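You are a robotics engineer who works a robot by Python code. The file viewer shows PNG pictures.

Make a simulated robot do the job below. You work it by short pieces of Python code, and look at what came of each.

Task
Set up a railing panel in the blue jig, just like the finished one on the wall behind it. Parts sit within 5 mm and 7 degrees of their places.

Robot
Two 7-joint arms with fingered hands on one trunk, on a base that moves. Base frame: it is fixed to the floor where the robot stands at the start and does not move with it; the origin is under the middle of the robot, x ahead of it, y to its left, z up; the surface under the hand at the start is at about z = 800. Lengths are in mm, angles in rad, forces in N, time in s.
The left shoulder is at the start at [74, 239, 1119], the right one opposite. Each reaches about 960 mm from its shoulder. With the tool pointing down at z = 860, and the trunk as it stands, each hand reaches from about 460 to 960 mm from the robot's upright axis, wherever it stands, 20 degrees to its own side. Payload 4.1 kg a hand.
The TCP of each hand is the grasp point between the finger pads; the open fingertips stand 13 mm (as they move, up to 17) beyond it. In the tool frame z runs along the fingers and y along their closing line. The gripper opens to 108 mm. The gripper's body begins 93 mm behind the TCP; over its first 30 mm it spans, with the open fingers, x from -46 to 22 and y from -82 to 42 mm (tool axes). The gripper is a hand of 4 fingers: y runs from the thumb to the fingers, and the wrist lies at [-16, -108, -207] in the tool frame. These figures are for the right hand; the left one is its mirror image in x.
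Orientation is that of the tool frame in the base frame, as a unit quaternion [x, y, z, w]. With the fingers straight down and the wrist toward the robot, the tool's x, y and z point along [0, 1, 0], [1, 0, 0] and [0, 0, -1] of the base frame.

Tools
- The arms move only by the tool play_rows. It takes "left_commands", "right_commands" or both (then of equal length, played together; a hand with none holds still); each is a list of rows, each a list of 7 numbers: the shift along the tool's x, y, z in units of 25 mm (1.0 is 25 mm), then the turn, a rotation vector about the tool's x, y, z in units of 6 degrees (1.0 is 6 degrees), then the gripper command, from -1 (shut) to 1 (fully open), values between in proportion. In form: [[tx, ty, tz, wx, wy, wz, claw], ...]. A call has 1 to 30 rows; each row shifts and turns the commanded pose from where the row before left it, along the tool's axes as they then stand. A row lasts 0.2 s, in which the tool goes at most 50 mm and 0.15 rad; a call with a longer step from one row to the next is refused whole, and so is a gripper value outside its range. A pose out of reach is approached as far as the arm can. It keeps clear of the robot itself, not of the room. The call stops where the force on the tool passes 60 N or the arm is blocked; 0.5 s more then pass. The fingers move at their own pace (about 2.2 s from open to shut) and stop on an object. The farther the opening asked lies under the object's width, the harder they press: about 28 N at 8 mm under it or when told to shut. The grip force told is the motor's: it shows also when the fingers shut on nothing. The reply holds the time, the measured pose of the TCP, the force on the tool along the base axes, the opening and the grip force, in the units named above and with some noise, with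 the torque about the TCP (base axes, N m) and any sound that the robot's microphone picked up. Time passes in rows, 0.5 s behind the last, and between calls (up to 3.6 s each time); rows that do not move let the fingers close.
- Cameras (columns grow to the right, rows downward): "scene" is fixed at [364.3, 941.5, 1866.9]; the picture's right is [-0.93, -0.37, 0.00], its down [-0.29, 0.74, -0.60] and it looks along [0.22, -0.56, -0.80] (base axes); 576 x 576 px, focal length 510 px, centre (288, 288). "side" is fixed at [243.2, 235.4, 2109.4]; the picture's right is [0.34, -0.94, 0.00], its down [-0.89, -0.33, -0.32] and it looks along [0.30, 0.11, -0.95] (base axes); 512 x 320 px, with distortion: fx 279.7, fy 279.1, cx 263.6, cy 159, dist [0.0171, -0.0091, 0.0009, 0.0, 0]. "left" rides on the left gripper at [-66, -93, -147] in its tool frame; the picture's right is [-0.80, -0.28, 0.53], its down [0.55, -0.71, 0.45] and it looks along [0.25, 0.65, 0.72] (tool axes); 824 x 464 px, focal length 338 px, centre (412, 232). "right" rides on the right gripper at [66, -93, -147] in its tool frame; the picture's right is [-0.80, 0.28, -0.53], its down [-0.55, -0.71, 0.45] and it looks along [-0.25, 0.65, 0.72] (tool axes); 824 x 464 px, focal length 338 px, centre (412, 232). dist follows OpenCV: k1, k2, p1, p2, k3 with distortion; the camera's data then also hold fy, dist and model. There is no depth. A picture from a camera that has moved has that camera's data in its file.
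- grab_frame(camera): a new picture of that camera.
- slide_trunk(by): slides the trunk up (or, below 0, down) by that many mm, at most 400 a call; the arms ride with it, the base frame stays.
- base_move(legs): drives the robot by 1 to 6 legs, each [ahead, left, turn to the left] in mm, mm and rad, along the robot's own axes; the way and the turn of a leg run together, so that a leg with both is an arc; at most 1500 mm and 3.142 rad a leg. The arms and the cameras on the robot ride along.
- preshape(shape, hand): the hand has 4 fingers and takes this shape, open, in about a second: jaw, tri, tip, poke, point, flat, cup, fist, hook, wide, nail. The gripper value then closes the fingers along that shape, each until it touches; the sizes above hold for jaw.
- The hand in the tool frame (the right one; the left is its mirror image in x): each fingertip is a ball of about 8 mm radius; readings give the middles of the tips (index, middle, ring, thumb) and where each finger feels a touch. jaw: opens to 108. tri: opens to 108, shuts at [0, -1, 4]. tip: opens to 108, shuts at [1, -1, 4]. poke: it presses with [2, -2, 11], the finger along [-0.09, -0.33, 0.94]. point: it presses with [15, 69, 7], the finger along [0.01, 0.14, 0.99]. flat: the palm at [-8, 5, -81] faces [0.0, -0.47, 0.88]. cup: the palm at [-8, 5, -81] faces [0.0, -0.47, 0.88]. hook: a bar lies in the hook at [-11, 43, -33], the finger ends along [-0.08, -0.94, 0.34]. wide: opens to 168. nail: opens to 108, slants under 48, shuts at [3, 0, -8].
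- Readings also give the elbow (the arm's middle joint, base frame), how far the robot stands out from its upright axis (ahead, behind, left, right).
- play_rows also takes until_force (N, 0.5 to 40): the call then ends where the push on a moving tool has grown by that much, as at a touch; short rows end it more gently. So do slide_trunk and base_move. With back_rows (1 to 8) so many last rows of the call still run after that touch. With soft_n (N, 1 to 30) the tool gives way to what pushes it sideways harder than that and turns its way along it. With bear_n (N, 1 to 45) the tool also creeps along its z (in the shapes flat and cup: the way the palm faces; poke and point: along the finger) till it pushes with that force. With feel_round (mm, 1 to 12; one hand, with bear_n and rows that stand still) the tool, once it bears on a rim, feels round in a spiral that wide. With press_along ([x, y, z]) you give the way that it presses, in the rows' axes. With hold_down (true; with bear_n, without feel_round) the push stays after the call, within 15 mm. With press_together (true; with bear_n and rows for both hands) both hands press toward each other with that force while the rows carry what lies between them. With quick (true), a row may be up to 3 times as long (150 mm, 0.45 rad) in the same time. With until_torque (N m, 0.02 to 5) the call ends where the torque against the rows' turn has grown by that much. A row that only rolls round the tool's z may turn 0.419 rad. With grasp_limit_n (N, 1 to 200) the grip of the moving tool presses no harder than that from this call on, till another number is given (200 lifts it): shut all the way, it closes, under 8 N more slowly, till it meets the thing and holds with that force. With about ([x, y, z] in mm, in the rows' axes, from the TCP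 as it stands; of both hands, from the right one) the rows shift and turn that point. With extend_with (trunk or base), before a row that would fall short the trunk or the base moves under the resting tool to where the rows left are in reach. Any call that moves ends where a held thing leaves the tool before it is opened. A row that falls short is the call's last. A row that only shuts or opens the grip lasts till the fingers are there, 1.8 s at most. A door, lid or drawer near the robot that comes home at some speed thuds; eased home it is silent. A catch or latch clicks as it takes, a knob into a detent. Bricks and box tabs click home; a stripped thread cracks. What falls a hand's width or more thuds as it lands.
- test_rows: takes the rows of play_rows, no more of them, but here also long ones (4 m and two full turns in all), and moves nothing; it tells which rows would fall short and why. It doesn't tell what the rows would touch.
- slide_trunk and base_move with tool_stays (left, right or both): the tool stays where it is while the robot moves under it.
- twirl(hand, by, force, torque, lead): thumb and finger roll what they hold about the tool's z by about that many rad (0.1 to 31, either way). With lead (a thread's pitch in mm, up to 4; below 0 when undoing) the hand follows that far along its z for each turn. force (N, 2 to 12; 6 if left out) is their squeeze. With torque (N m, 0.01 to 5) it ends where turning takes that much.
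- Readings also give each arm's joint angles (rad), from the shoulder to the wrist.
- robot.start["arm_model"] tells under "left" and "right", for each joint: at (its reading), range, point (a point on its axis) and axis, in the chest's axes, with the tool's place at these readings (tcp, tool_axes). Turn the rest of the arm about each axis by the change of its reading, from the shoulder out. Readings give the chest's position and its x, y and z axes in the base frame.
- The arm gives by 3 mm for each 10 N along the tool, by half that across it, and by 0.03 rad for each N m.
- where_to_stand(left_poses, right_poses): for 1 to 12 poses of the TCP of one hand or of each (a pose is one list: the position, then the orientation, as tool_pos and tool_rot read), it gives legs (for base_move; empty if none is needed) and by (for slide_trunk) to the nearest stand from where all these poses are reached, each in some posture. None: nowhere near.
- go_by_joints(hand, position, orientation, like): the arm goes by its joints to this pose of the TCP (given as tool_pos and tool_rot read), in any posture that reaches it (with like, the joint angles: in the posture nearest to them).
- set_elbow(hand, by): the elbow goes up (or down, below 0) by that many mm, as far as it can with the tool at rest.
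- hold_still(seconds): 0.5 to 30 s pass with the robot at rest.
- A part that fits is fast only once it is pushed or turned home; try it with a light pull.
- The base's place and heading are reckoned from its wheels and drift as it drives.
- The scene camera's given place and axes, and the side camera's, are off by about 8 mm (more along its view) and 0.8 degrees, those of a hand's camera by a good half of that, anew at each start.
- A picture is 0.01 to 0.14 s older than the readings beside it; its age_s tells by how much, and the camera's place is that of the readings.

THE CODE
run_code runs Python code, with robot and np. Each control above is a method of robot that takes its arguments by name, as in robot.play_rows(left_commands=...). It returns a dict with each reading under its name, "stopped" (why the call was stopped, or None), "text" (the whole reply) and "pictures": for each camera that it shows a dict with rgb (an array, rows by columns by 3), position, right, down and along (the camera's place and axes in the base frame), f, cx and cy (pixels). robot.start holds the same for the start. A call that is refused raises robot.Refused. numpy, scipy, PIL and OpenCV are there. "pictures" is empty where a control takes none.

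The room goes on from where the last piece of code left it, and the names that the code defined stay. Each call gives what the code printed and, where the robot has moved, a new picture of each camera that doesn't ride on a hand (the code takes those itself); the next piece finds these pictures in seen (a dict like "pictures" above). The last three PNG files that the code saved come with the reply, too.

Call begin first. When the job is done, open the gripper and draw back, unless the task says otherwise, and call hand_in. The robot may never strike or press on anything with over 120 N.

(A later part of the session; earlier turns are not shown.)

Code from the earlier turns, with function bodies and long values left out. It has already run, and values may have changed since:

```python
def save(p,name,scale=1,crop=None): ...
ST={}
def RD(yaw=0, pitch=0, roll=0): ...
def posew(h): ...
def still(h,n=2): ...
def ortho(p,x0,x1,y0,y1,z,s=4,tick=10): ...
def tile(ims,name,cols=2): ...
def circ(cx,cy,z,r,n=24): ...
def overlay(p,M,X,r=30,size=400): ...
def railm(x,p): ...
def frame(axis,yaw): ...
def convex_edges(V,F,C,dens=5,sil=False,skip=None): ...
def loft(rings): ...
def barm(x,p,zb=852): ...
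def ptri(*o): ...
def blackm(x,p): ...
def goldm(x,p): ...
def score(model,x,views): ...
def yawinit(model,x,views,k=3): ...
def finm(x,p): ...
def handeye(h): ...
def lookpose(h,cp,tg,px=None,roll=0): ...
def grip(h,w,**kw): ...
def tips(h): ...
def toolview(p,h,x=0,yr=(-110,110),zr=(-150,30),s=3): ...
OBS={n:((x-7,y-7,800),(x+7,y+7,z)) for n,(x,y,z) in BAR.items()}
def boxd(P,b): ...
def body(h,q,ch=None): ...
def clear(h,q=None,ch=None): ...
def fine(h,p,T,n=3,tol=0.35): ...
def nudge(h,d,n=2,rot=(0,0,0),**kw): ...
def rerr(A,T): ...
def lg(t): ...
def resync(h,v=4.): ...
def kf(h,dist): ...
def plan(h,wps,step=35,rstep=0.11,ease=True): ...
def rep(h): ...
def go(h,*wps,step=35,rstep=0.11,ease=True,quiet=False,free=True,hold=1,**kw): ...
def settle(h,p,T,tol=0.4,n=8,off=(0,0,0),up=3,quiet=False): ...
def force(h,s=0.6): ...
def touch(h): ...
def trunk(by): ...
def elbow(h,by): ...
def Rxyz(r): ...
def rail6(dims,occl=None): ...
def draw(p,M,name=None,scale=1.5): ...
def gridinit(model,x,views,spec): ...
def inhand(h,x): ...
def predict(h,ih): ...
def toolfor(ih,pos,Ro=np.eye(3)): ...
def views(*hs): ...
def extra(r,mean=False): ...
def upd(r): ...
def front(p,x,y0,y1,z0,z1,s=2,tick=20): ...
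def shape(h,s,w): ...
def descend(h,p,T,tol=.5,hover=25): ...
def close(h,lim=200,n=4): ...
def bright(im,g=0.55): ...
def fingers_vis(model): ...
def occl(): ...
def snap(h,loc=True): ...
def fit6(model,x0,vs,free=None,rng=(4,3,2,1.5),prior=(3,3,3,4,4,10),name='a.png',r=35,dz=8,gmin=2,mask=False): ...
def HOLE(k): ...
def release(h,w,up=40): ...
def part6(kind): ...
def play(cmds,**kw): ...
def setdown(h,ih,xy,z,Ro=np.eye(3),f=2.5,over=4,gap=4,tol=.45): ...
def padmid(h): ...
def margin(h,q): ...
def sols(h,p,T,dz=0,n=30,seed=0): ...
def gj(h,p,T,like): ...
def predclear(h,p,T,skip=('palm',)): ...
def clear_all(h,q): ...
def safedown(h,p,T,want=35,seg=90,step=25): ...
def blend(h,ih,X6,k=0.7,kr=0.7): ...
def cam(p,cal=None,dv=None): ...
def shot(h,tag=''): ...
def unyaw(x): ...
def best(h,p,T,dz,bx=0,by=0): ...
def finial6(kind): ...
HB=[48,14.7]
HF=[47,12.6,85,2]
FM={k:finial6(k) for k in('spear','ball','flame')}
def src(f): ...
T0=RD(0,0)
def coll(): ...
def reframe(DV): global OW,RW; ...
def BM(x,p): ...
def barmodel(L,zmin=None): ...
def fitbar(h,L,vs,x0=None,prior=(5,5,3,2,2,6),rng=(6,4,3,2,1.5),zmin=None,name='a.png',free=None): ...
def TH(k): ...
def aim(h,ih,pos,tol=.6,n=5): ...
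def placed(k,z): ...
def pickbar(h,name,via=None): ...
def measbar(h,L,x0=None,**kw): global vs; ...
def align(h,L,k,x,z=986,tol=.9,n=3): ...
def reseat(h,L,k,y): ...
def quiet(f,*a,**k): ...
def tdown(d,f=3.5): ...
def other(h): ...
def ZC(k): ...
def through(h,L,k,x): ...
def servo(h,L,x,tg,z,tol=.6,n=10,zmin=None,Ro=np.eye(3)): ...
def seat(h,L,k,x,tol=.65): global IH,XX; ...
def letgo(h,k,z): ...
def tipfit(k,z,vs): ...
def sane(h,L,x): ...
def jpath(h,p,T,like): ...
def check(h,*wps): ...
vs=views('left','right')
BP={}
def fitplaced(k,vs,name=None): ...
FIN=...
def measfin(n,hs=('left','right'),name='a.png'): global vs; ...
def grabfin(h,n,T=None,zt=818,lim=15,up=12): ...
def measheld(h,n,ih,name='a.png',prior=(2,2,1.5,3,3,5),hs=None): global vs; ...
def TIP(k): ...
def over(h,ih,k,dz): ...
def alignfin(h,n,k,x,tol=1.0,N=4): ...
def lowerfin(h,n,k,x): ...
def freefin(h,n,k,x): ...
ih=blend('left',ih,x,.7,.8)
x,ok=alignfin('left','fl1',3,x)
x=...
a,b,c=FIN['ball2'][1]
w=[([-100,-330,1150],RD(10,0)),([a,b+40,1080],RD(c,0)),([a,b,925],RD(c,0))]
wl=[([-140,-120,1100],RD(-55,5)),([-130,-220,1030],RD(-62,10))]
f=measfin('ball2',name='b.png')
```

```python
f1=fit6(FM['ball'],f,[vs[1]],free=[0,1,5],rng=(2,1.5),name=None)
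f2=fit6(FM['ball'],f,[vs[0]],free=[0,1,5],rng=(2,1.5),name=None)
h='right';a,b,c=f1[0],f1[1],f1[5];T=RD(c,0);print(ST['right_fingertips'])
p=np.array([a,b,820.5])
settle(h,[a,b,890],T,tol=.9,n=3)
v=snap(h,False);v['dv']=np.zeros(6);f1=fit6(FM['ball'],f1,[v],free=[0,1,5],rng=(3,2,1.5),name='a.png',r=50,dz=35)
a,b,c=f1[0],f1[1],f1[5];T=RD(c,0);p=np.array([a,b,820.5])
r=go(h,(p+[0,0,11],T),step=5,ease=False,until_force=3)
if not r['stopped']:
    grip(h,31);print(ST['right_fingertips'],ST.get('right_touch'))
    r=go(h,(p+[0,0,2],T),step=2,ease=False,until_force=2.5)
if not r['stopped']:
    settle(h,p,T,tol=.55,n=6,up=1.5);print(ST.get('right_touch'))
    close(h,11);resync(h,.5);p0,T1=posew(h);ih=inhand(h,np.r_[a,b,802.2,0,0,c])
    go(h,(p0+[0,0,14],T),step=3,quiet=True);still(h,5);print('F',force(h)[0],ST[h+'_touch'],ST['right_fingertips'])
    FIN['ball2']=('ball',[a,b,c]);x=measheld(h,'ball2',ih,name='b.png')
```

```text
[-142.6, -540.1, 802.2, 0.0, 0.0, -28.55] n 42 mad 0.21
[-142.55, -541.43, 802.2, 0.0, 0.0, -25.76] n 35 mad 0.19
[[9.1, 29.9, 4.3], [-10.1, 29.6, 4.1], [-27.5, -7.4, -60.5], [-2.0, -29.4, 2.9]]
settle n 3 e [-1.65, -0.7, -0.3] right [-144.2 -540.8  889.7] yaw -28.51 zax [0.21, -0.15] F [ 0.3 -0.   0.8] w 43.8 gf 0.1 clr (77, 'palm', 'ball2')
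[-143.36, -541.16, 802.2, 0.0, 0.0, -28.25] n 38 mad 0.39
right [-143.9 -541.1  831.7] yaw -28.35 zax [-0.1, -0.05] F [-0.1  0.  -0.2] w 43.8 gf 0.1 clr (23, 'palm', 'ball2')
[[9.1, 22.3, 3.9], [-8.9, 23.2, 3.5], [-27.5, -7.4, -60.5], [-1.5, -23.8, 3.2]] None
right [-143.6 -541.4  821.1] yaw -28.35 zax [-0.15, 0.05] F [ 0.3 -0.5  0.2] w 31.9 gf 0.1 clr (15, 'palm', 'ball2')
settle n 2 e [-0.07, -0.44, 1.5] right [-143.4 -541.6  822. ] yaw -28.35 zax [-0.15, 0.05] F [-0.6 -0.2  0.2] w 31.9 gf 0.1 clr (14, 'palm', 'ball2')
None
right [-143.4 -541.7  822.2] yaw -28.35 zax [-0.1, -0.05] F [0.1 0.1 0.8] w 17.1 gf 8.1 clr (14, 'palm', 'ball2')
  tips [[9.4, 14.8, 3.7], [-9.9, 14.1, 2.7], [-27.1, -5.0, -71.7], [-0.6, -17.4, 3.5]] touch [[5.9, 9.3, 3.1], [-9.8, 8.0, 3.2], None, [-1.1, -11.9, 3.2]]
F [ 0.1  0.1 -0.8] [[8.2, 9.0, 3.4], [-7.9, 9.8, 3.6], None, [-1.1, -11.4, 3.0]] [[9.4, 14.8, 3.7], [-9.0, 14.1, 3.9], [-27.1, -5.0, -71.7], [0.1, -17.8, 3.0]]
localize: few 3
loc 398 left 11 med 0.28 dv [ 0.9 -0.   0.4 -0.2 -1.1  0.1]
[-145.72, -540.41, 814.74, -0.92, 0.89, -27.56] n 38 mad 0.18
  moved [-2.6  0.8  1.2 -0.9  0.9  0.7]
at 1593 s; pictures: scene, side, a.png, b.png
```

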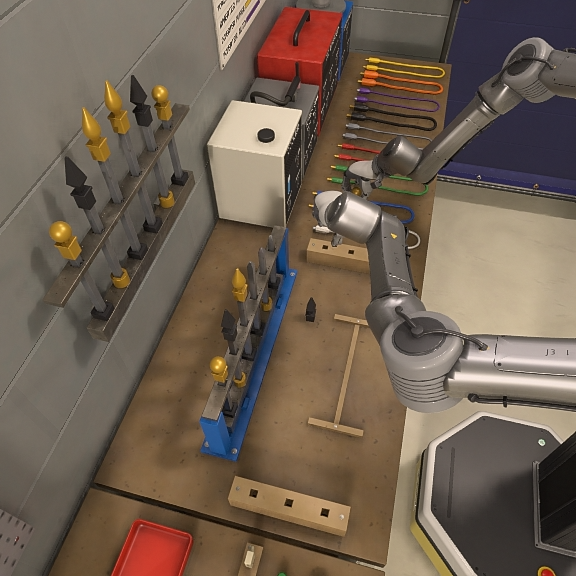

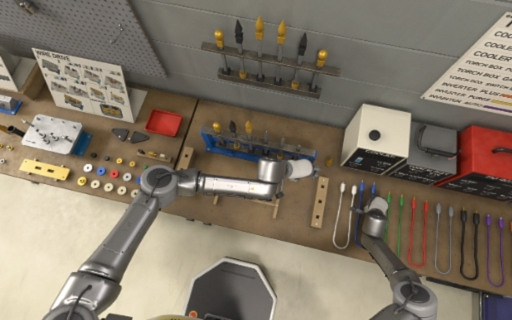

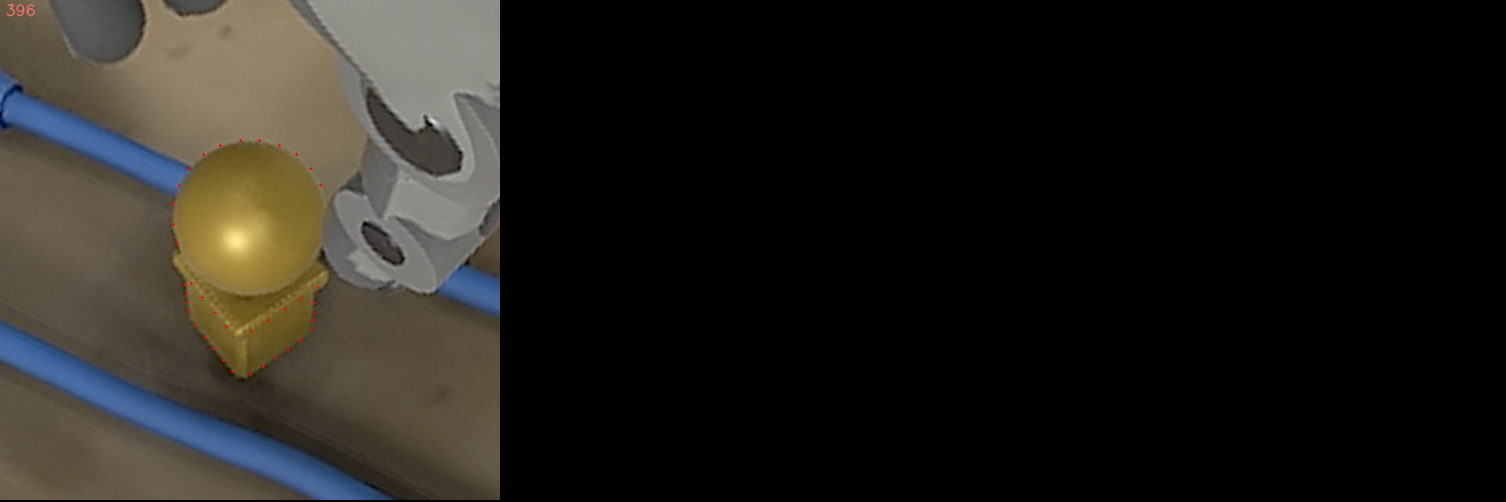

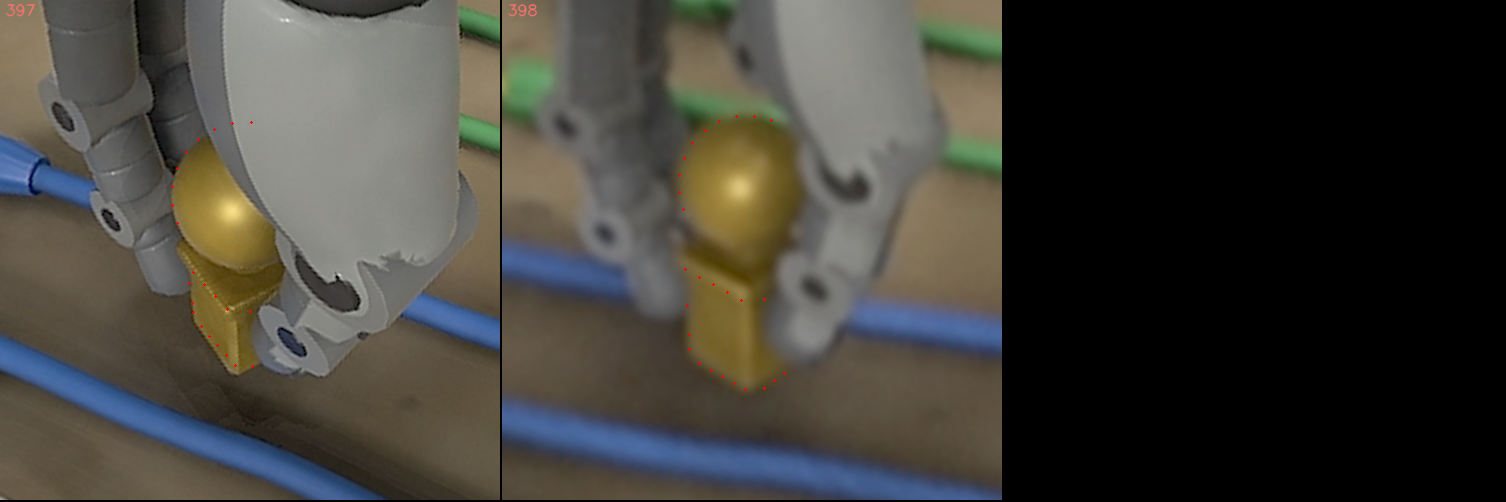

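```python
OBS.pop('ball2');ih=blend('right',ih,x,.7,.7)
wl=[([-140,-100,1100],RD(-55,5)),([-115,60,1140],RD(-48,6))];check('left',*wl);go('left',*wl)
w=[([-144,-541,960],RD(-28,0)),([-125,-300,1080],RD(-5,0)),([-60,-180,1085],T0),over('right',ih,0,30),over('right',ih,0,12)]
check('right',*w);go('right',*w,step=25)
x=measheld('right','ball2',ih,name='b.png');print(TIP(0),BP[0][5])
x,ok=alignfin('right','ball2',0,x)
if ok: x=lowerfin('right','ball2',0,x)
```

```text
check left [(84, 'palm', 'bar3'), (112, 'palm', 'bar4'), (121, 'palm', 'bar1'), (126, 'palm', 'bar2')] ikerr 0.0 q [1.17, 0.91, -1.32, 1.92, 0.96, -0.74, 0.62] elb [-380.8  449.3 1369.1]
   every row is in reach
left [-114.8   61.3 1140. ] yaw -48.24 zax [4.2, -4.55] F [-0.3  0.2  0.4] w 45.5 gf 0.0 clr (93, 'palm', 'bar3')
check right [(76, 'palm', 'bar1'), (82, 'palm', 'bar0'), (105, 'palm', 'cooler'), (112, 'cam', 'leftpalm')] ikerr 0.0 q [1.2, 0.75, -1.47, 1.47, 0.74, -0.97, 1.33] elb [-354.2 -410.6 1343.8]
   every row is in reach
right [   1.5 -175.4 1057.1] yaw -1.64 zax [0.09, 0.08] F [-0.  -0.9 -0.9] w 18.6 gf 11.1 clr (80, 'palm', 'bar1')
loc 399 right 19 med 0.12 dv [ 0.2 -0.7 -0.5 -0.5  0.2 -0.2]
loc 400 left 21 med 0.32 dv [ 0.7  0.5 -0.4  1.  -0.8  0.2]
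[-1.99, -174.82, 1041.38, 2.35, 0.98, -8.89] n 37 mad 0.22
  moved [-1.6  0.3  3.4  2.2  1.1 -7.8]
[  -0.4 -174.9 1027.1] -1.8848526579146925
loc 401 right 12 med 0.11 dv [-0.9 -0.4  0.2 -0.1  0.6  0.1]
loc 402 left 21 med 0.27 dv [ 0.7  0.6 -0.2  0.8 -1.   0.1]
[-1.09, -175.06, 1031.29, 2.2, -1.47, -1.87] n 39 mad 0.21
  moved [ 1.2  0.3 -1.1  2.1 -1.4 -0.6]
  err [-0.9 -0.4] [ 2.2 -1.5  0. ]
loc 403 right 14 med 0.19 dv [ 0.8 -0.5  1.8  1.2 -1.5 -0.7]
loc 404 left 20 med 0.24 dv [ 0.7  0.5 -0.3  0.9 -0.6  0.2]
[-2.39, -175.83, 1032.03, 0.17, 1.43, -2.67] n 36 mad 0.23
  moved [-0.6 -0.5 -0.8  0.3  1.4 -1.6]
  err [-1.8 -0.9] [ 0.2  1.4 -0.8]
loc 405 right 12 med 0.13 dv [ 0.3  0.4  0.3  0.6 -0.3  0.7]
loc 406 left 23 med 0.29 dv [ 0.7  0.6 -0.3  1.  -0.7 -0. ]
[0.27, -174.45, 1031.67, 0.76, -1.34, 0.23] n 36 mad 0.16
  moved [ 1.4  0.6  0.5  0.7 -1.4  1.4]
  err [0.5 0.4] [ 0.8 -1.3  2.1]
  >> stopped: the force on the tool changed by as much as was asked; the commanded pose is now the measured one
depth 23.466544071242538 [   1.5 -174.3 1003.7    0.8   -1.3    0.2] F [-0.9  0.   0.6]
loc 407 right 10 med 0.17 dv [-0.1  0.   0.2  0.4 -0.  -0.4]
loc 408 left 20 med 0.25 dv [ 0.9  0.3 -0.1  1.  -0.8 -0.7]
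[-0.01, -174.54, 1003.81, -3.43, -1.42, -0.26] n 43 mad 0.23
  moved [-1.4 -0.3  0.1 -4.2 -0.1 -0.5]
at 1621 s; pictures: scene, side, b.png, a.png
```

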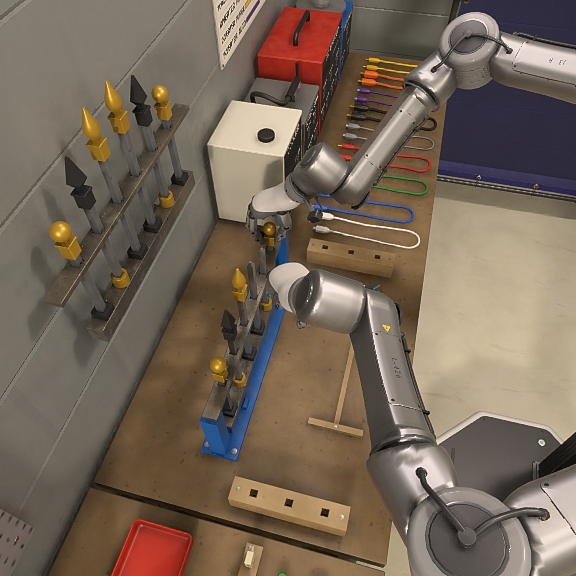

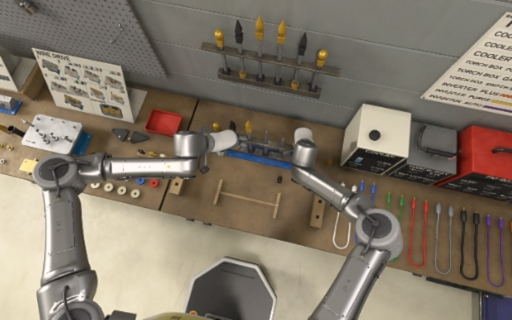

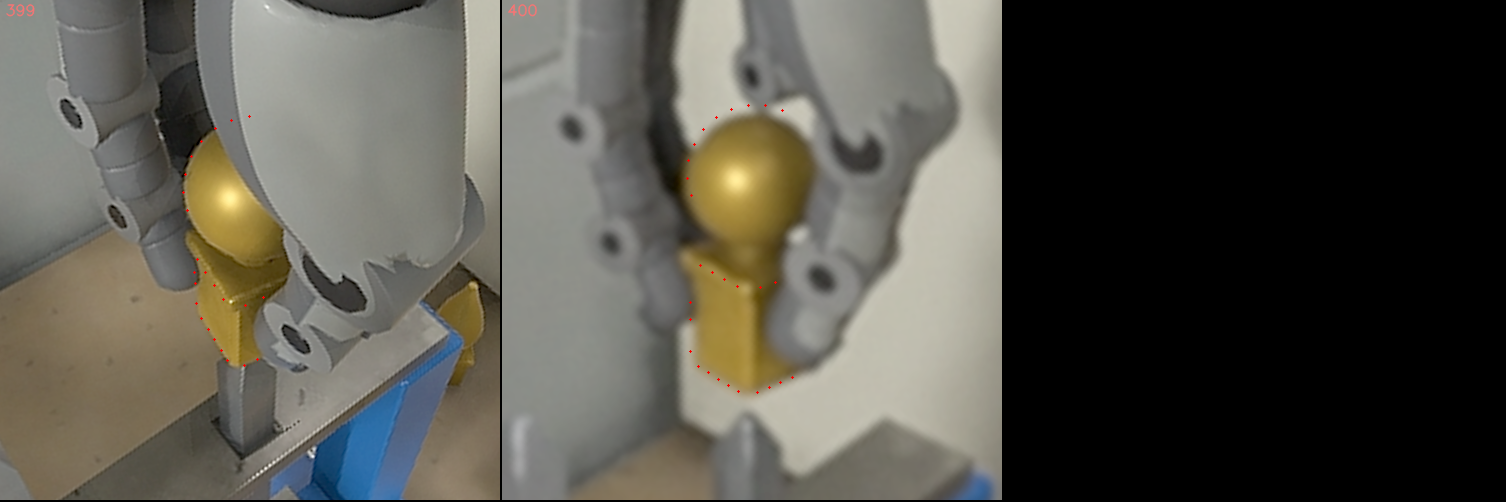

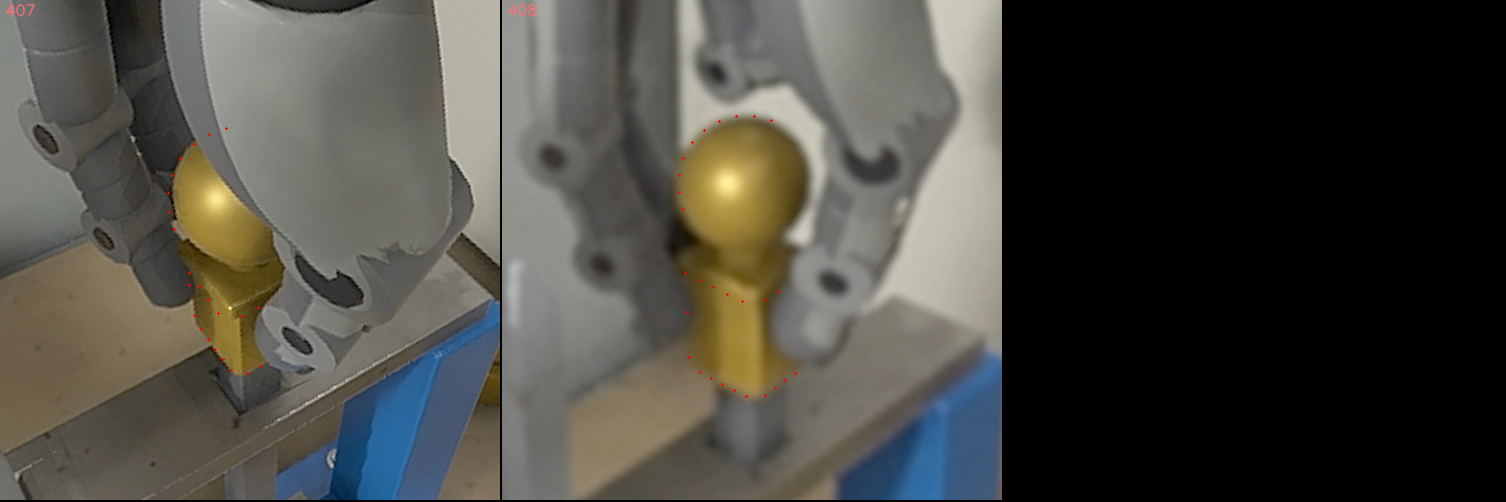

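```python
freefin('right','ball2',0,x)
FP={}
def fitfin(k,vs,name=None):
    kd=['ball','spear','flame'][min(k,5-k)];x0=FP.get(k,np.r_[TIP(k)-[0,0,26],0,0,0])
    x=quiet(fit6,FM[kd],x0,vs,rng=(3,2,1.5,1.5),prior=(2,2,4,3,3,5),name=name,r=55,dz=30,mask=True);FP[k]=x;print(k,kd,x);return x
a,b,c=FIN['sp1'][1]
w=[([-120,-175,1110],T0)];check('right',*w);go('right',*w)
vs=views('right','left');fitfin(0,vs,'b.png')
w=[([-118,b,1030],RD(c,0)),([a,b,935],RD(c,0))];check('right',*w,([a,b,817.5],RD(c,0)))
wl=[([-120,110,1120],RD(-40,0)),([-115,110,1020],RD(-35,0))];check('left',*wl);go('left',*wl)
go('right',w[0],quiet=True);safedown('right',*w[1])
f=measfin('sp1')
```

```text
trunk [-918.0, 22.0] None
right [   3.1 -172.7 1099.8] yaw 8.32 zax [1.28, -4.43] F [-0.3  0.  -0.1] w 46.7 gf 0.1 clr (112, 'palm', 'bar1')
check right [(99, 'palm', 'bar0'), (114, 'cam', 'leftpalm')] ikerr 0.0 q [1.36, 1.01, -1.69, 2.01, 0.66, -1.07, 1.66] elb [-384.9 -474.8 1425.5]
   every row is in reach
right [-120.5 -176.2 1110. ] yaw 0.06 zax [0.18, 0.31] F [-0.1  0.7  0.2] w 46.7 gf 0.1 clr (140, 'palm', 'bar0')
loc 409 right 20 med 0.15 dv [-0.7  0.5 -0.2  1.   0.6 -0.7]
loc 410 left 22 med 0.38 dv [ 1.1  0.2 -0.3  1.3 -0.7 -0.5]
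0 ball [   0.1 -174.8 1002.2    0.1    0.     0.8]
check right [(-8, 'palm', 'sp1'), (45, 'palm', 'toprail'), (48, 'palm', 'bar0'), (57, 'palm', 'bar1')] ikerr 0.0 q [0.87, 0.54, -1.64, 1.27, 0.23, -0.76, 1.66] elb [-402.9 -369.7 1200.2]
   every row is in reach
check left [(49, 'palm', 'bar4'), (70, 'palm', 'bar3')] ikerr 0.0 q [1.01, 0.85, -1.38, 1.79, 0.72, -0.78, 0.83] elb [-397.2  449.8 1303.3]
   every row is in reach
left [-114.2  108.6 1020.6] yaw -35.25 zax [-0.1, -0.05] F [ 0.4  0.7 -0.4] w 45.5 gf 0.0 clr (51, 'palm', 'bar4')
right [-108.2 -128.3  935.1] yaw 3.23 zax [-0.32, 0.17] F [-0.3  0.2 -0.2] w 46.7 gf 0.0 clr (50, 'palm', 'bar0')
loc 411 left 16 med 0.57 dv [ 1.2 -0.4  0.6 -0.6 -0.5  0.2]
loc 412 right 13 med 0.18 dv [ 1.  -1.4  0.4 -0.6 -1.1 -0.2]
[-106.75, -127.17, 802.2, 0.0, 0.0, 3.68] n 75 mad 0.38
at 1634 s; pictures: scene, side, b.png, a.png
```

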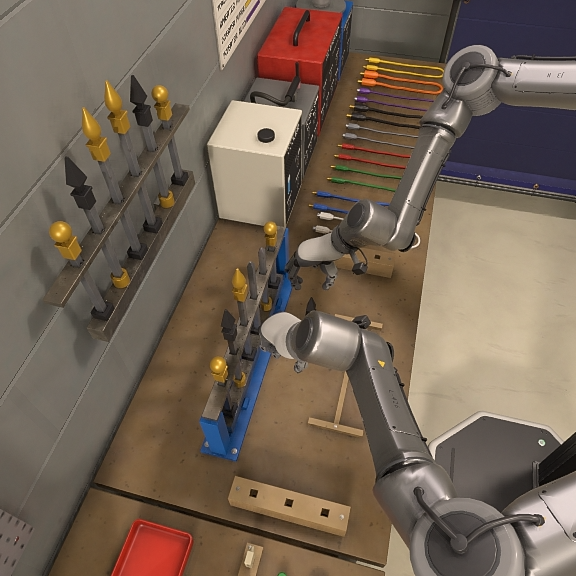

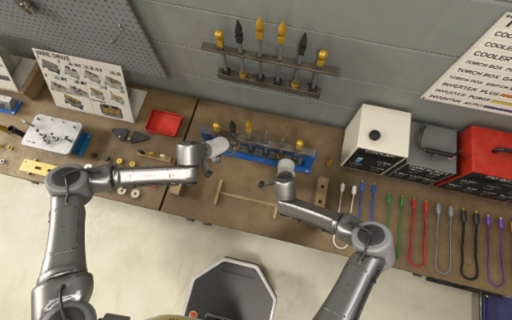

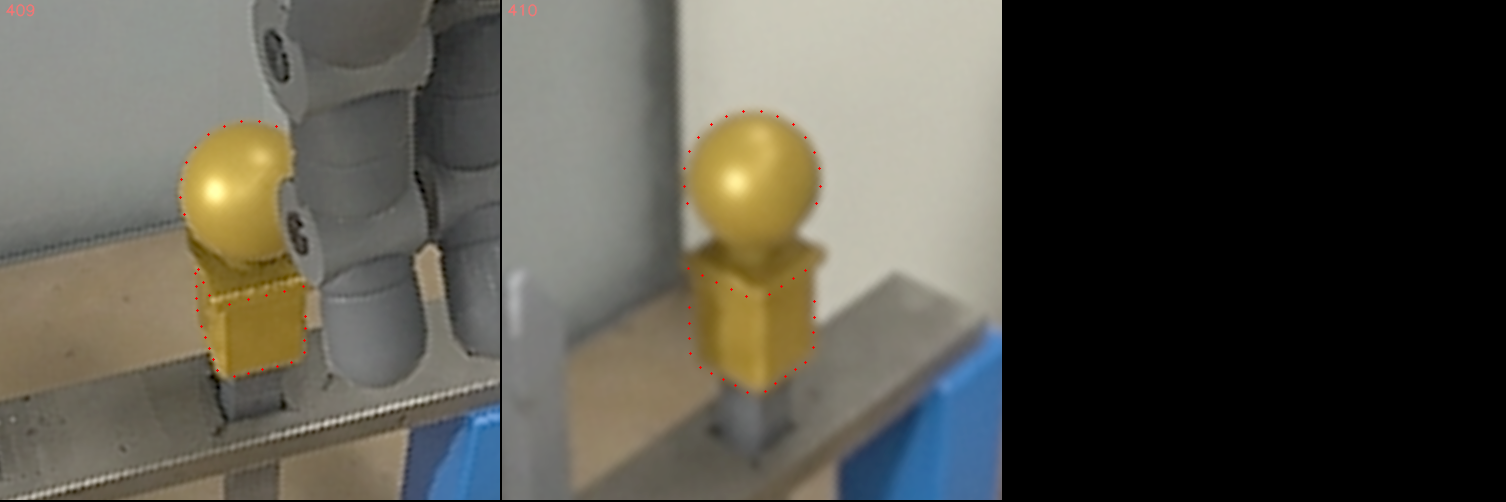

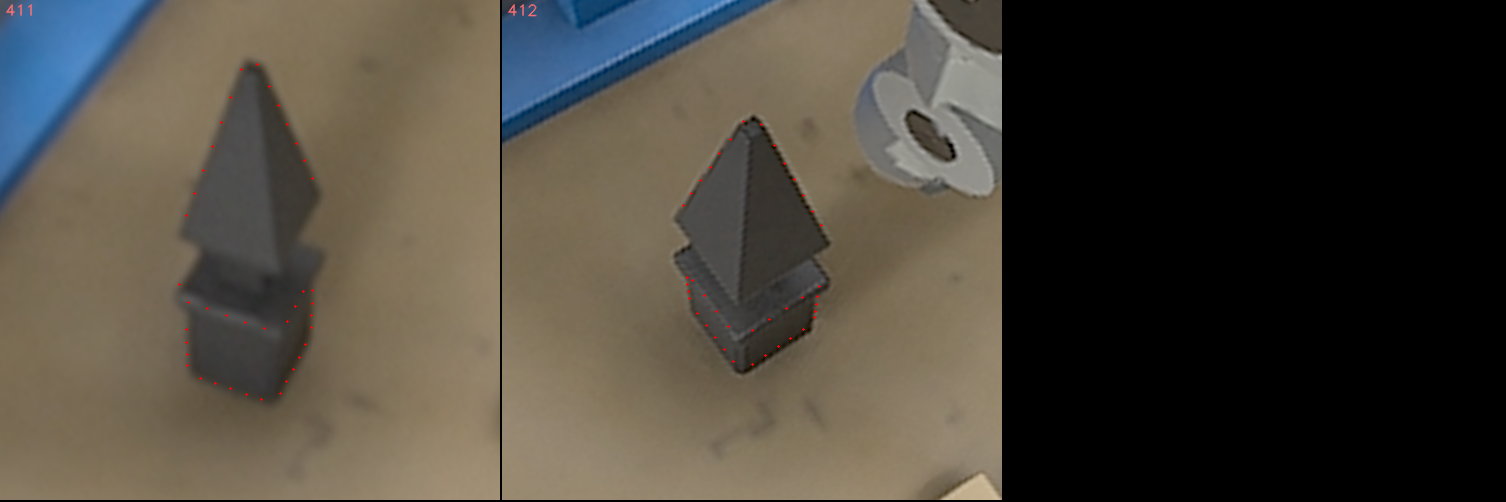

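```python
ih=grabfin('right','sp1',bias=0);still('right',5);print(ST['right_touch'],ST['right_fingertips'],ST['right_finger_force'])
x=measheld('right','sp1',ih)
```

```text
settle n 6 e [0.96, -0.02, -1.1] right [-106.5 -125.9  816.9] yaw 3.80 zax [-0.08, 0.08] F [-0.5  0.3  0.3] w 46.7 gf 0.0 clr (-6, 'palm', 'sp1')
right [-106.5 -125.6  817.3] yaw 3.80 zax [-0.08, 0.08] F [-0.3  0.1  0.7] w 15.9 gf 8.8 clr (-6, 'palm', 'sp1')
  tips [[10.0, 14.5, 3.5], [-10.8, 12.8, 4.1], [-28.5, -3.7, -71.1], [-0.8, -18.8, 3.1]] touch [[7.2, 9.3, 3.4], [-9.1, 6.7, 4.0], None, [-0.7, -12.8, 3.1]]
F [-0.1 -0.1 -0.6] [[6.6, 8.8, 3.9], [-8.6, 7.3, 4.4], None, [-0.5, -13.2, 3.0]]
[[7.4, 8.7, 3.7], [-8.7, 7.2, 3.2], None, [-1.0, -13.2, 3.2]] [[8.8, 14.1, 3.9], [-10.4, 11.2, 3.2], [-28.5, -3.7, -71.1], [-0.8, -18.8, 3.1]] 8.5
loc 413 right 9 med 0.18 dv [-0.1 -0.8  0.7 -0.1 -0.4 -0.2]
loc 414 left 17 med 0.57 dv [ 1.2 -0.4  0.6 -0.6 -0.3  0. ]
[-111.81, -126.13, 815.75, -0.16, 1.57, -3.23] n 42 mad 0.16
  moved [-2.9  0.8  0.8 -0.2  1.6 -6.9]
at 1652 s; pictures: scene, side, a.png
```

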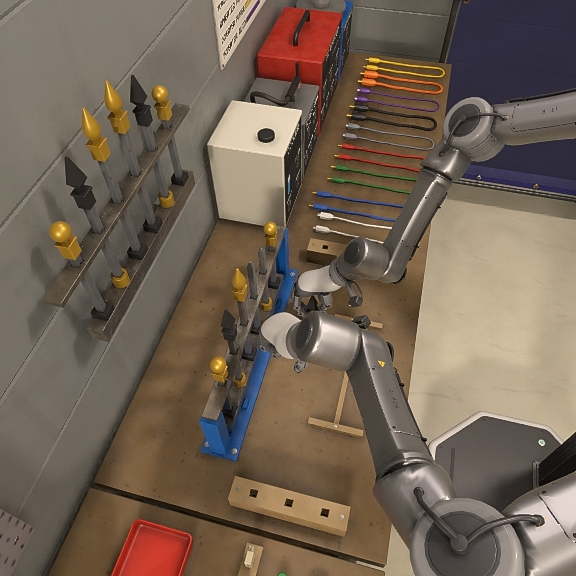

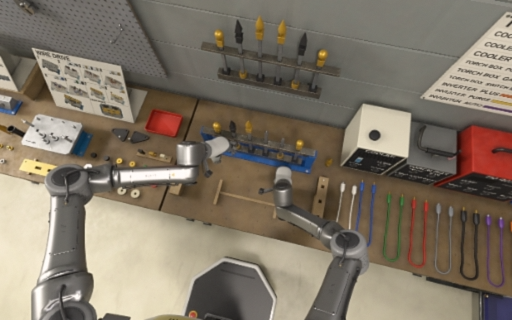

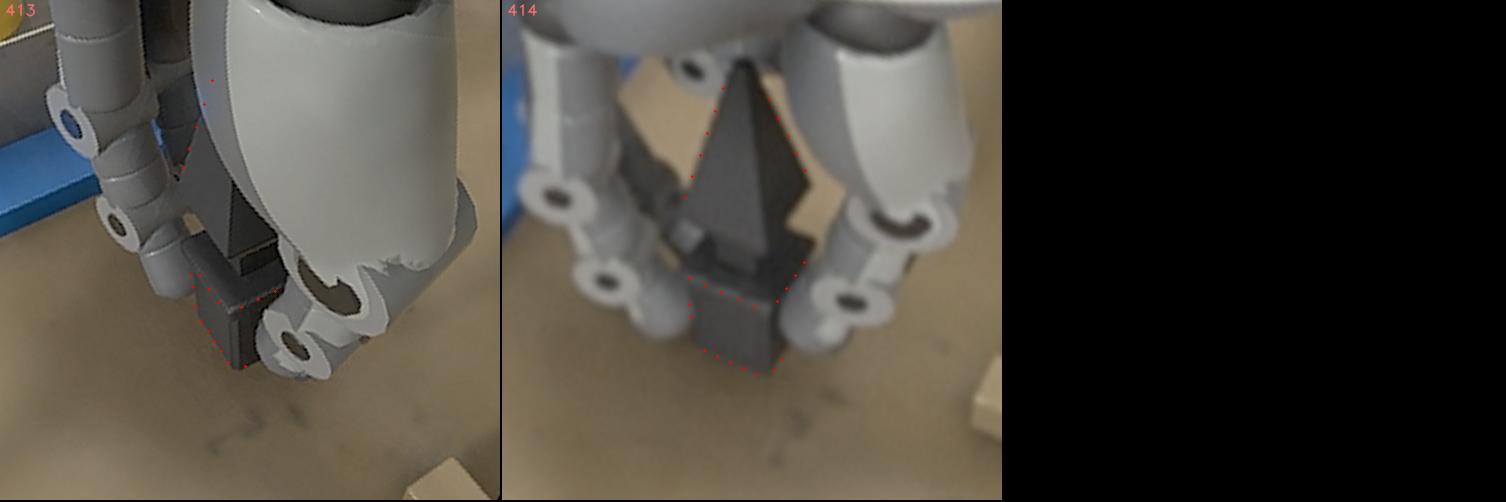

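```python
wl=[([-125,110,1100],RD(-40,0)),([-105,115,1165],RD(-48,6))];check('left',*wl);go('left',*wl)
force('right',4.);print(ST['right_touch'],ST['right_fingertips'],ST['right_finger_force'])
g=np.array(ST['right_fingertips'])
if abs(g[0,1]-g[1,1])<4:
    OBS.pop('sp1');x[2]-=1;ih=inhand('right',x)
    w=[([-120,-126,1000],RD(5,0)),([-115,-105,1115],RD(5,0)),over('right',ih,1,30),over('right',ih,1,12)]
    check('right',*w);go('right',*w,step=25)
    x=measheld('right','sp1',ih,name='b.png');print(TIP(1),BP[1][5])
    x,ok=alignfin('right','sp1',1,x)
    if ok: x=lowerfin('right','sp1',1,x)
```

```text
check left [(60, 'palm', 'bar4'), (73, 'palm', 'bar3')] ikerr 0.0 q [1.23, 1.03, -1.35, 1.92, 1.11, -0.67, 0.5] elb [-398.5  481.5 1409.2]
   every row is in reach
left [-105.1  111.9 1162.4] yaw -47.72 zax [4.22, -4.53] F [ 0.4 -0.1  0. ] w 45.5 gf 0.0 clr (118, 'palm', 'bar3')
[[6.8, 8.8, 3.5], [-9.0, 7.1, 4.3], None, [-1.1, -14.0, 2.9]] [[8.8, 14.1, 3.9], [-10.4, 11.2, 3.2], [-28.5, -3.7, -71.1], [-1.3, -20.0, 2.7]] 8.5
check right [(46, 'palm', 'toprail'), (51, 'palm', 'bar0'), (66, 'palm', 'bar1'), (76, 'palm', 'bar2')] ikerr 0.0 q [1.27, 0.68, -1.48, 1.48, 0.76, -0.94, 1.27] elb [-337.3 -378.9 1361.7]
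   every row is in reach
right [   1.5 -105.6 1089.2] yaw 6.49 zax [1.46, 0.16] F [-0.8 -0.3 -0.2] w 17.5 gf 10.8 clr (80, 'palm', 'bar2')
loc 415 right 17 med 0.10 dv [-0.6 -0.9 -0.3 -0.3  0.7  0.5]
loc 416 left 29 med 0.15 dv [-0.1  0.  -0.8  1.   0.4 -0.7]
[-1.61, -105.76, 1073.07, 1.18, 1.18, -0.22] n 45 mad 0.20
  moved [ 0.3 -0.  -0.8  1.3  1.2  0.3]
[  -0.4 -104.8 1061.8] -0.5691610092553765
loc 417 right 15 med 0.13 dv [-0.4  0.4  0.3 -0.1  0.3  1.5]
loc 418 left 29 med 0.13 dv [-0.1  0.1 -0.6  1.1  0.6 -0.7]
[-2.76, -104.02, 1067.59, -0.51, 1.39, -0.58] n 43 mad 0.17
  moved [-2.4 -1.1  0.4 -0.5  1.1 -0.2]
  err [-2.2  0.9] [-0.5  1.4 -0. ]
loc 419 right 15 med 0.16 dv [ 0.1  0.9  1.9  1.1 -1.3  0.1]
loc 420 left 29 med 0.25 dv [-0.2  0.2 -0.4  1.2  0.6 -0.6]
[1.33, -105.08, 1067.06, -2.41, -2.45, -3.69] n 47 mad 0.22
  moved [ 1.  -0.   1.4 -2.3 -2.3 -3.6]
  err [1.4 0.1] [-2.4 -2.5 -3.1]
loc 421 right 15 med 0.10 dv [-0.1  0.  -0.3  0.2  0.2  0.9]
loc 422 left 29 med 0.17 dv [-0.3  0.1 -0.6  1.   0.5 -0.5]
[1.54, -104.04, 1064.29, 1.71, -0.15, 1.59] n 45 mad 0.21
  moved [ 1.9  1.2 -1.1  1.5 -0.   2. ]
  err [1.9 0.5] [ 1.7 -0.1  2.2]
loc 423 right 15 med 0.12 dv [-0.   0.6  0.9  0.2 -0.5  0.3]
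loc 424 left 30 med 0.22 dv [-0.2  0.2 -0.4  1.1  0.6 -0.8]
[-1.62, -106.32, 1066.39, -2.0, -0.09, -0.8] n 47 mad 0.17
  moved [-0.9 -0.7 -0.6 -2.1 -0.1 -0.4]
  err [-1.2 -1.2] [-2.  -0.1 -0.2]
at 1679 s; pictures: scene, side, b.png, a.png
```

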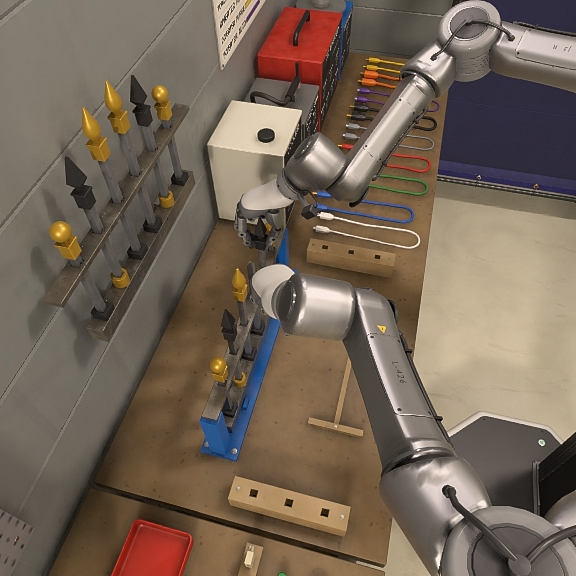

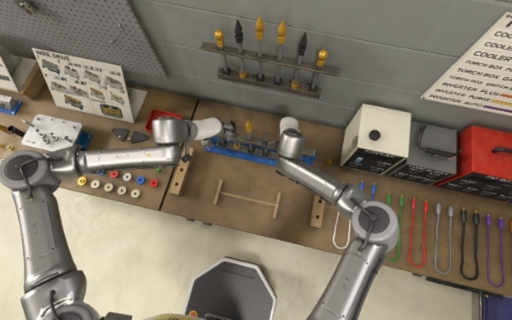

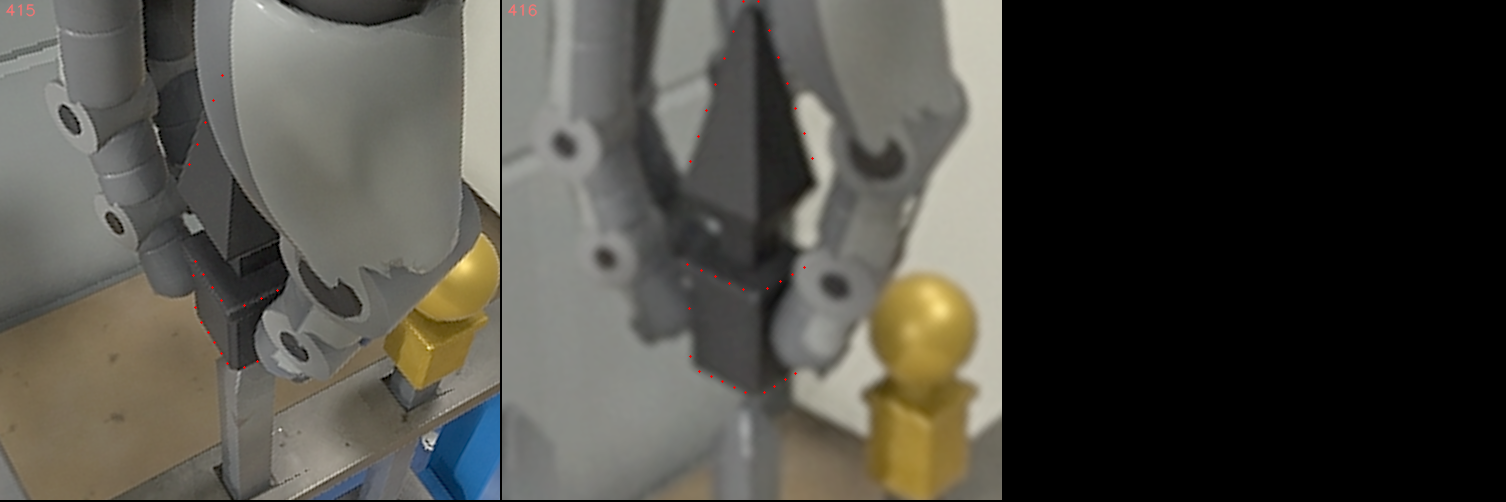

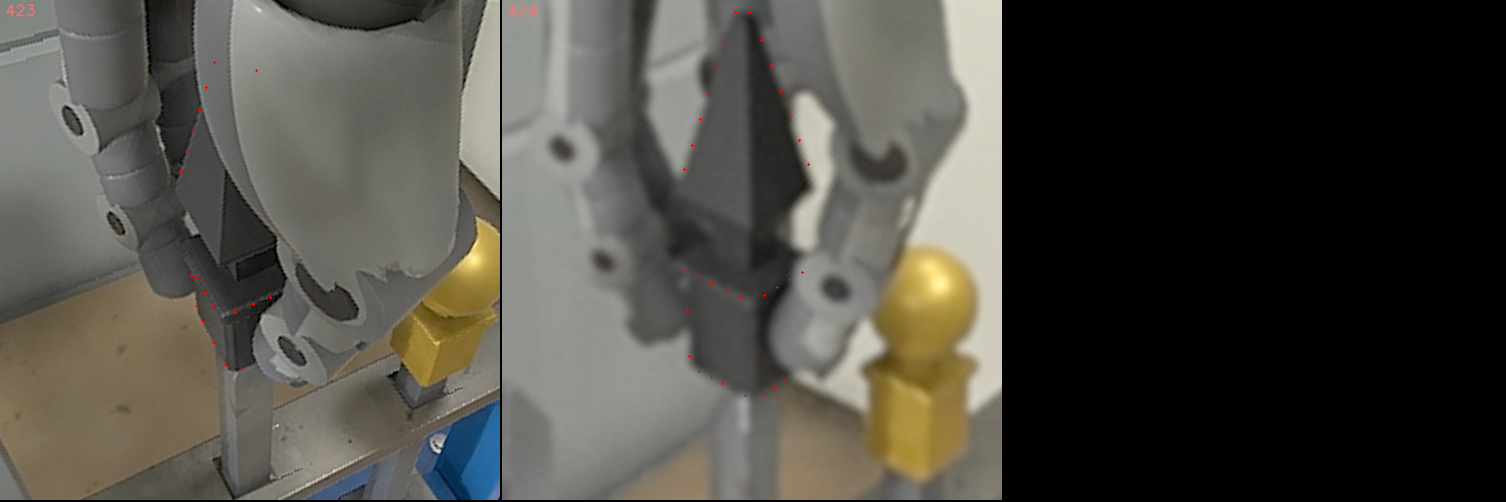

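```python
x=lowerfin('right','sp1',1,x)
```

```text
>> stopped: the force on the tool changed by as much as was asked; the commanded pose is now the measured one
depth 25.13602916621221 [  -0.9 -104.9 1036.7   -2.    -0.1   -0.8] F [-0.1  0.4 -0.6]
loc 425 right 14 med 0.11 dv [-1.1 -0.6  1.3  0.8  0.2 -0.7]
loc 426 left 29 med 0.21 dv [-0.3  0.  -0.3  1.1 -0.  -2.5]
[-2.82, -103.98, 1039.87, 1.49, 0.89, -4.47] n 47 mad 0.25
  moved [-1.9  0.8  2.8  3.5  1.  -3.7]
at 1683 s; pictures: scene, side, a.png
```

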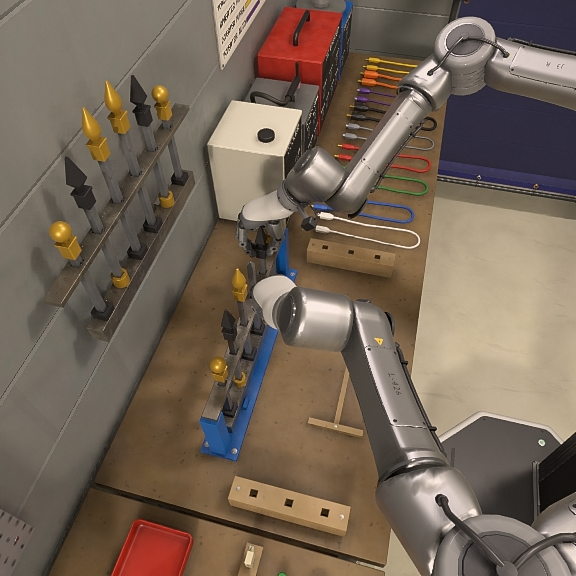

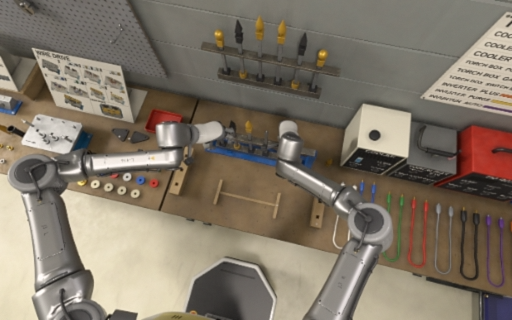

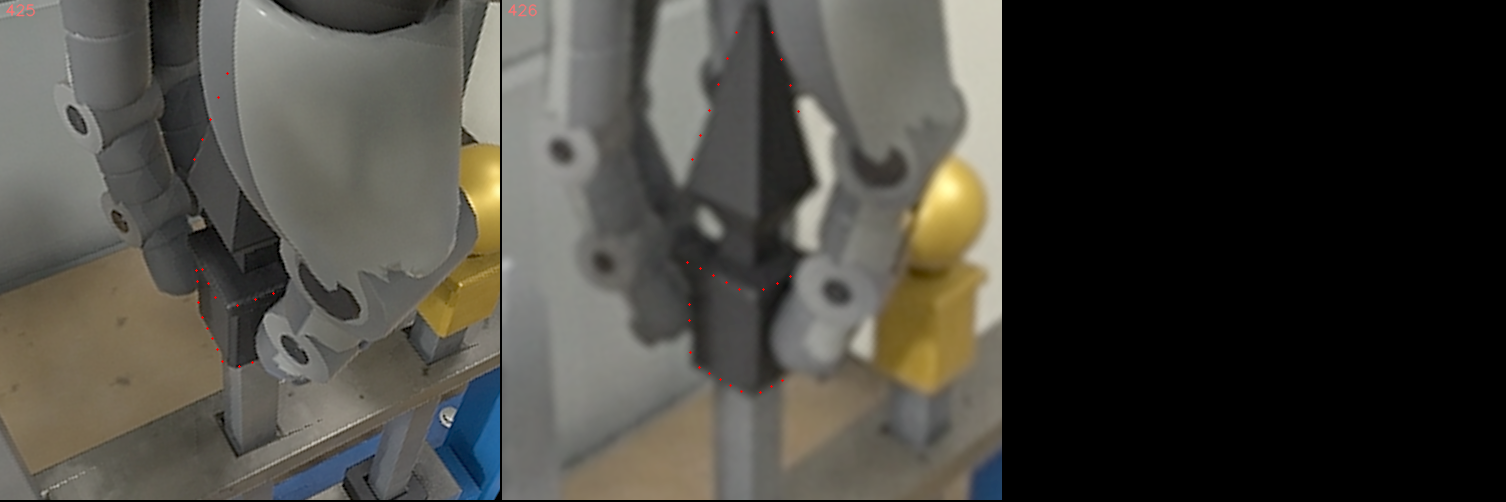

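```python
x[2]=1037;freefin('right','sp1',1,x)
w=[([-120,-130,1170],T0),([-200,-300,1160],RD(5,0))];check('right',*w);go('right',*w)
vs=views('right','left');fitfin(1,vs,'b.png')
print(HF,HB)
for bx,by in((100,-250),(100,-320),(60,-320)):
    for p,T in(([26.6,-337,853],RD(-5,0)),([26.6,-337,1010],RD(-5,0)),([-130,-320,1160],RD(10,0)),([0,-35,1125],RD(38,0)),([0,-35,1200],RD(38,0))):
        print(bx,by,p,best('left',p,T,0,bx,by))
save(vs[0],'a.png',1.5)
```

```text
trunk [-918.0, 22.0] None
right [   3.2 -104.6 1155.7] yaw 8.11 zax [1.45, 0.51] F [ 0.7 -0.1 -0.1] w 45.2 gf 0.2 clr (112, 'cam', 'leftpalm')
check right [(99, 'palm', 'bar1'), (117, 'cam', 'leftpalm'), (151, 'cam', 'leftcam'), (194, 'palm', 'bar0')] ikerr 0.0 q [1.28, 1.46, -1.62, 2.3, 0.68, -0.92, 1.43] elb [-512.8 -577.6 1470.4]
   every row is in reach
right [-200.6 -299.9 1159.3] yaw 5.02 zax [0.08, -0.08] F [-0.5 -0.1  0.5] w 45.2 gf 0.1 clr (233, 'palm', 'cooler')
loc 427 right 35 med 0.15 dv [-0.3 -0.3 -0.6  0.1  0.4  0.3]
loc 428 left 28 med 0.20 dv [ 1.  -1.2 -0.4  0.1 -0.7 -1.1]
1 spear [  -1.2 -105.6 1038.5    0.2    0.5    0.9]
[47, 12.6, 85, 2] [48, 14.7]
100 -250 [26.6, -337, 853] ((16, 'wrist', 'toprail'), (18, 'palm', 'fl2'), [1.31, 0.02, -2.28, 0.92, 0.77, -0.59, 2.0])
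100 -250 [26.6, -337, 1010] ((63, 'wrist', 'cooler'), (29, 'palm', 'cooler'), [1.65, 0.23, -2.18, 1.4, 0.86, -0.73, 2.03])
100 -250 [-130, -320, 1160] ((261, 'wrist', 'cooler'), (186, 'palm', 'cooler'), [1.98, 0.41, -2.0, 2.1, 1.05, -1.19, 2.44])
100 -250 [0, -35, 1125] ((109, 'wrist', 'bar3'), (40, 'palm', 'bar3'), [1.83, 0.83, -2.25, 1.94, 1.01, -1.06, 2.38])
100 -250 [0, -35, 1200] ((172, 'wrist', 'bar3'), (109, 'palm', 'bar3'), [1.98, 0.88, -2.25, 1.98, 1.15, -1.07, 2.27])
100 -320 [26.6, -337, 853] ((16, 'wrist', 'toprail'), (18, 'palm', 'fl2'), [1.31, 0.2, -2.27, 1.09, 0.58, -0.59, 2.11])
100 -320 [26.6, -337, 1010] ((63, 'wrist', 'cooler'), (29, 'palm', 'cooler'), [1.63, 0.39, -2.21, 1.53, 0.72, -0.71, 2.08])
100 -320 [-130, -320, 1160] ((261, 'wrist', 'cooler'), (186, 'palm', 'cooler'), [1.96, 0.57, -2.09, 2.23, 0.92, -1.17, 2.45])
100 -320 [0, -35, 1125] ((109, 'wrist', 'bar3'), (40, 'palm', 'bar3'), [1.82, 0.96, -2.31, 1.94, 0.93, -0.99, 2.31])
100 -320 [0, -35, 1200] ((172, 'wrist', 'bar3'), (109, 'palm', 'bar3'), [1.98, 1.02, -2.32, 1.99, 1.08, -1.01, 2.19])
60 -320 [26.6, -337, 853] ((16, 'wrist', 'toprail'), (18, 'palm', 'fl2'), [1.29, 0.12, -2.3, 0.88, 0.77, -0.47, 1.94])
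60 -320 [26.6, -337, 1010] ((63, 'wrist', 'cooler'), (29, 'palm', 'cooler'), [1.63, 0.34, -2.23, 1.37, 0.83, -0.62, 1.97])
60 -320 [-130, -320, 1160] ((261, 'wrist', 'cooler'), (186, 'palm', 'cooler'), [1.96, 0.57, -2.1, 2.12, 0.95, -1.1, 2.36])
60 -320 [0, -35, 1125] ((109, 'wrist', 'bar3'), (40, 'palm', 'bar3'), [1.8, 0.9, -2.3, 1.8, 1.01, -0.93, 2.22])
60 -320 [0, -35, 1200] ((172, 'wrist', 'bar3'), (109, 'palm', 'bar3'), [1.95, 0.95, -2.3, 1.84, 1.16, -0.96, 2.11])
at 1693 s; pictures: scene, side, b.png, a.png
```

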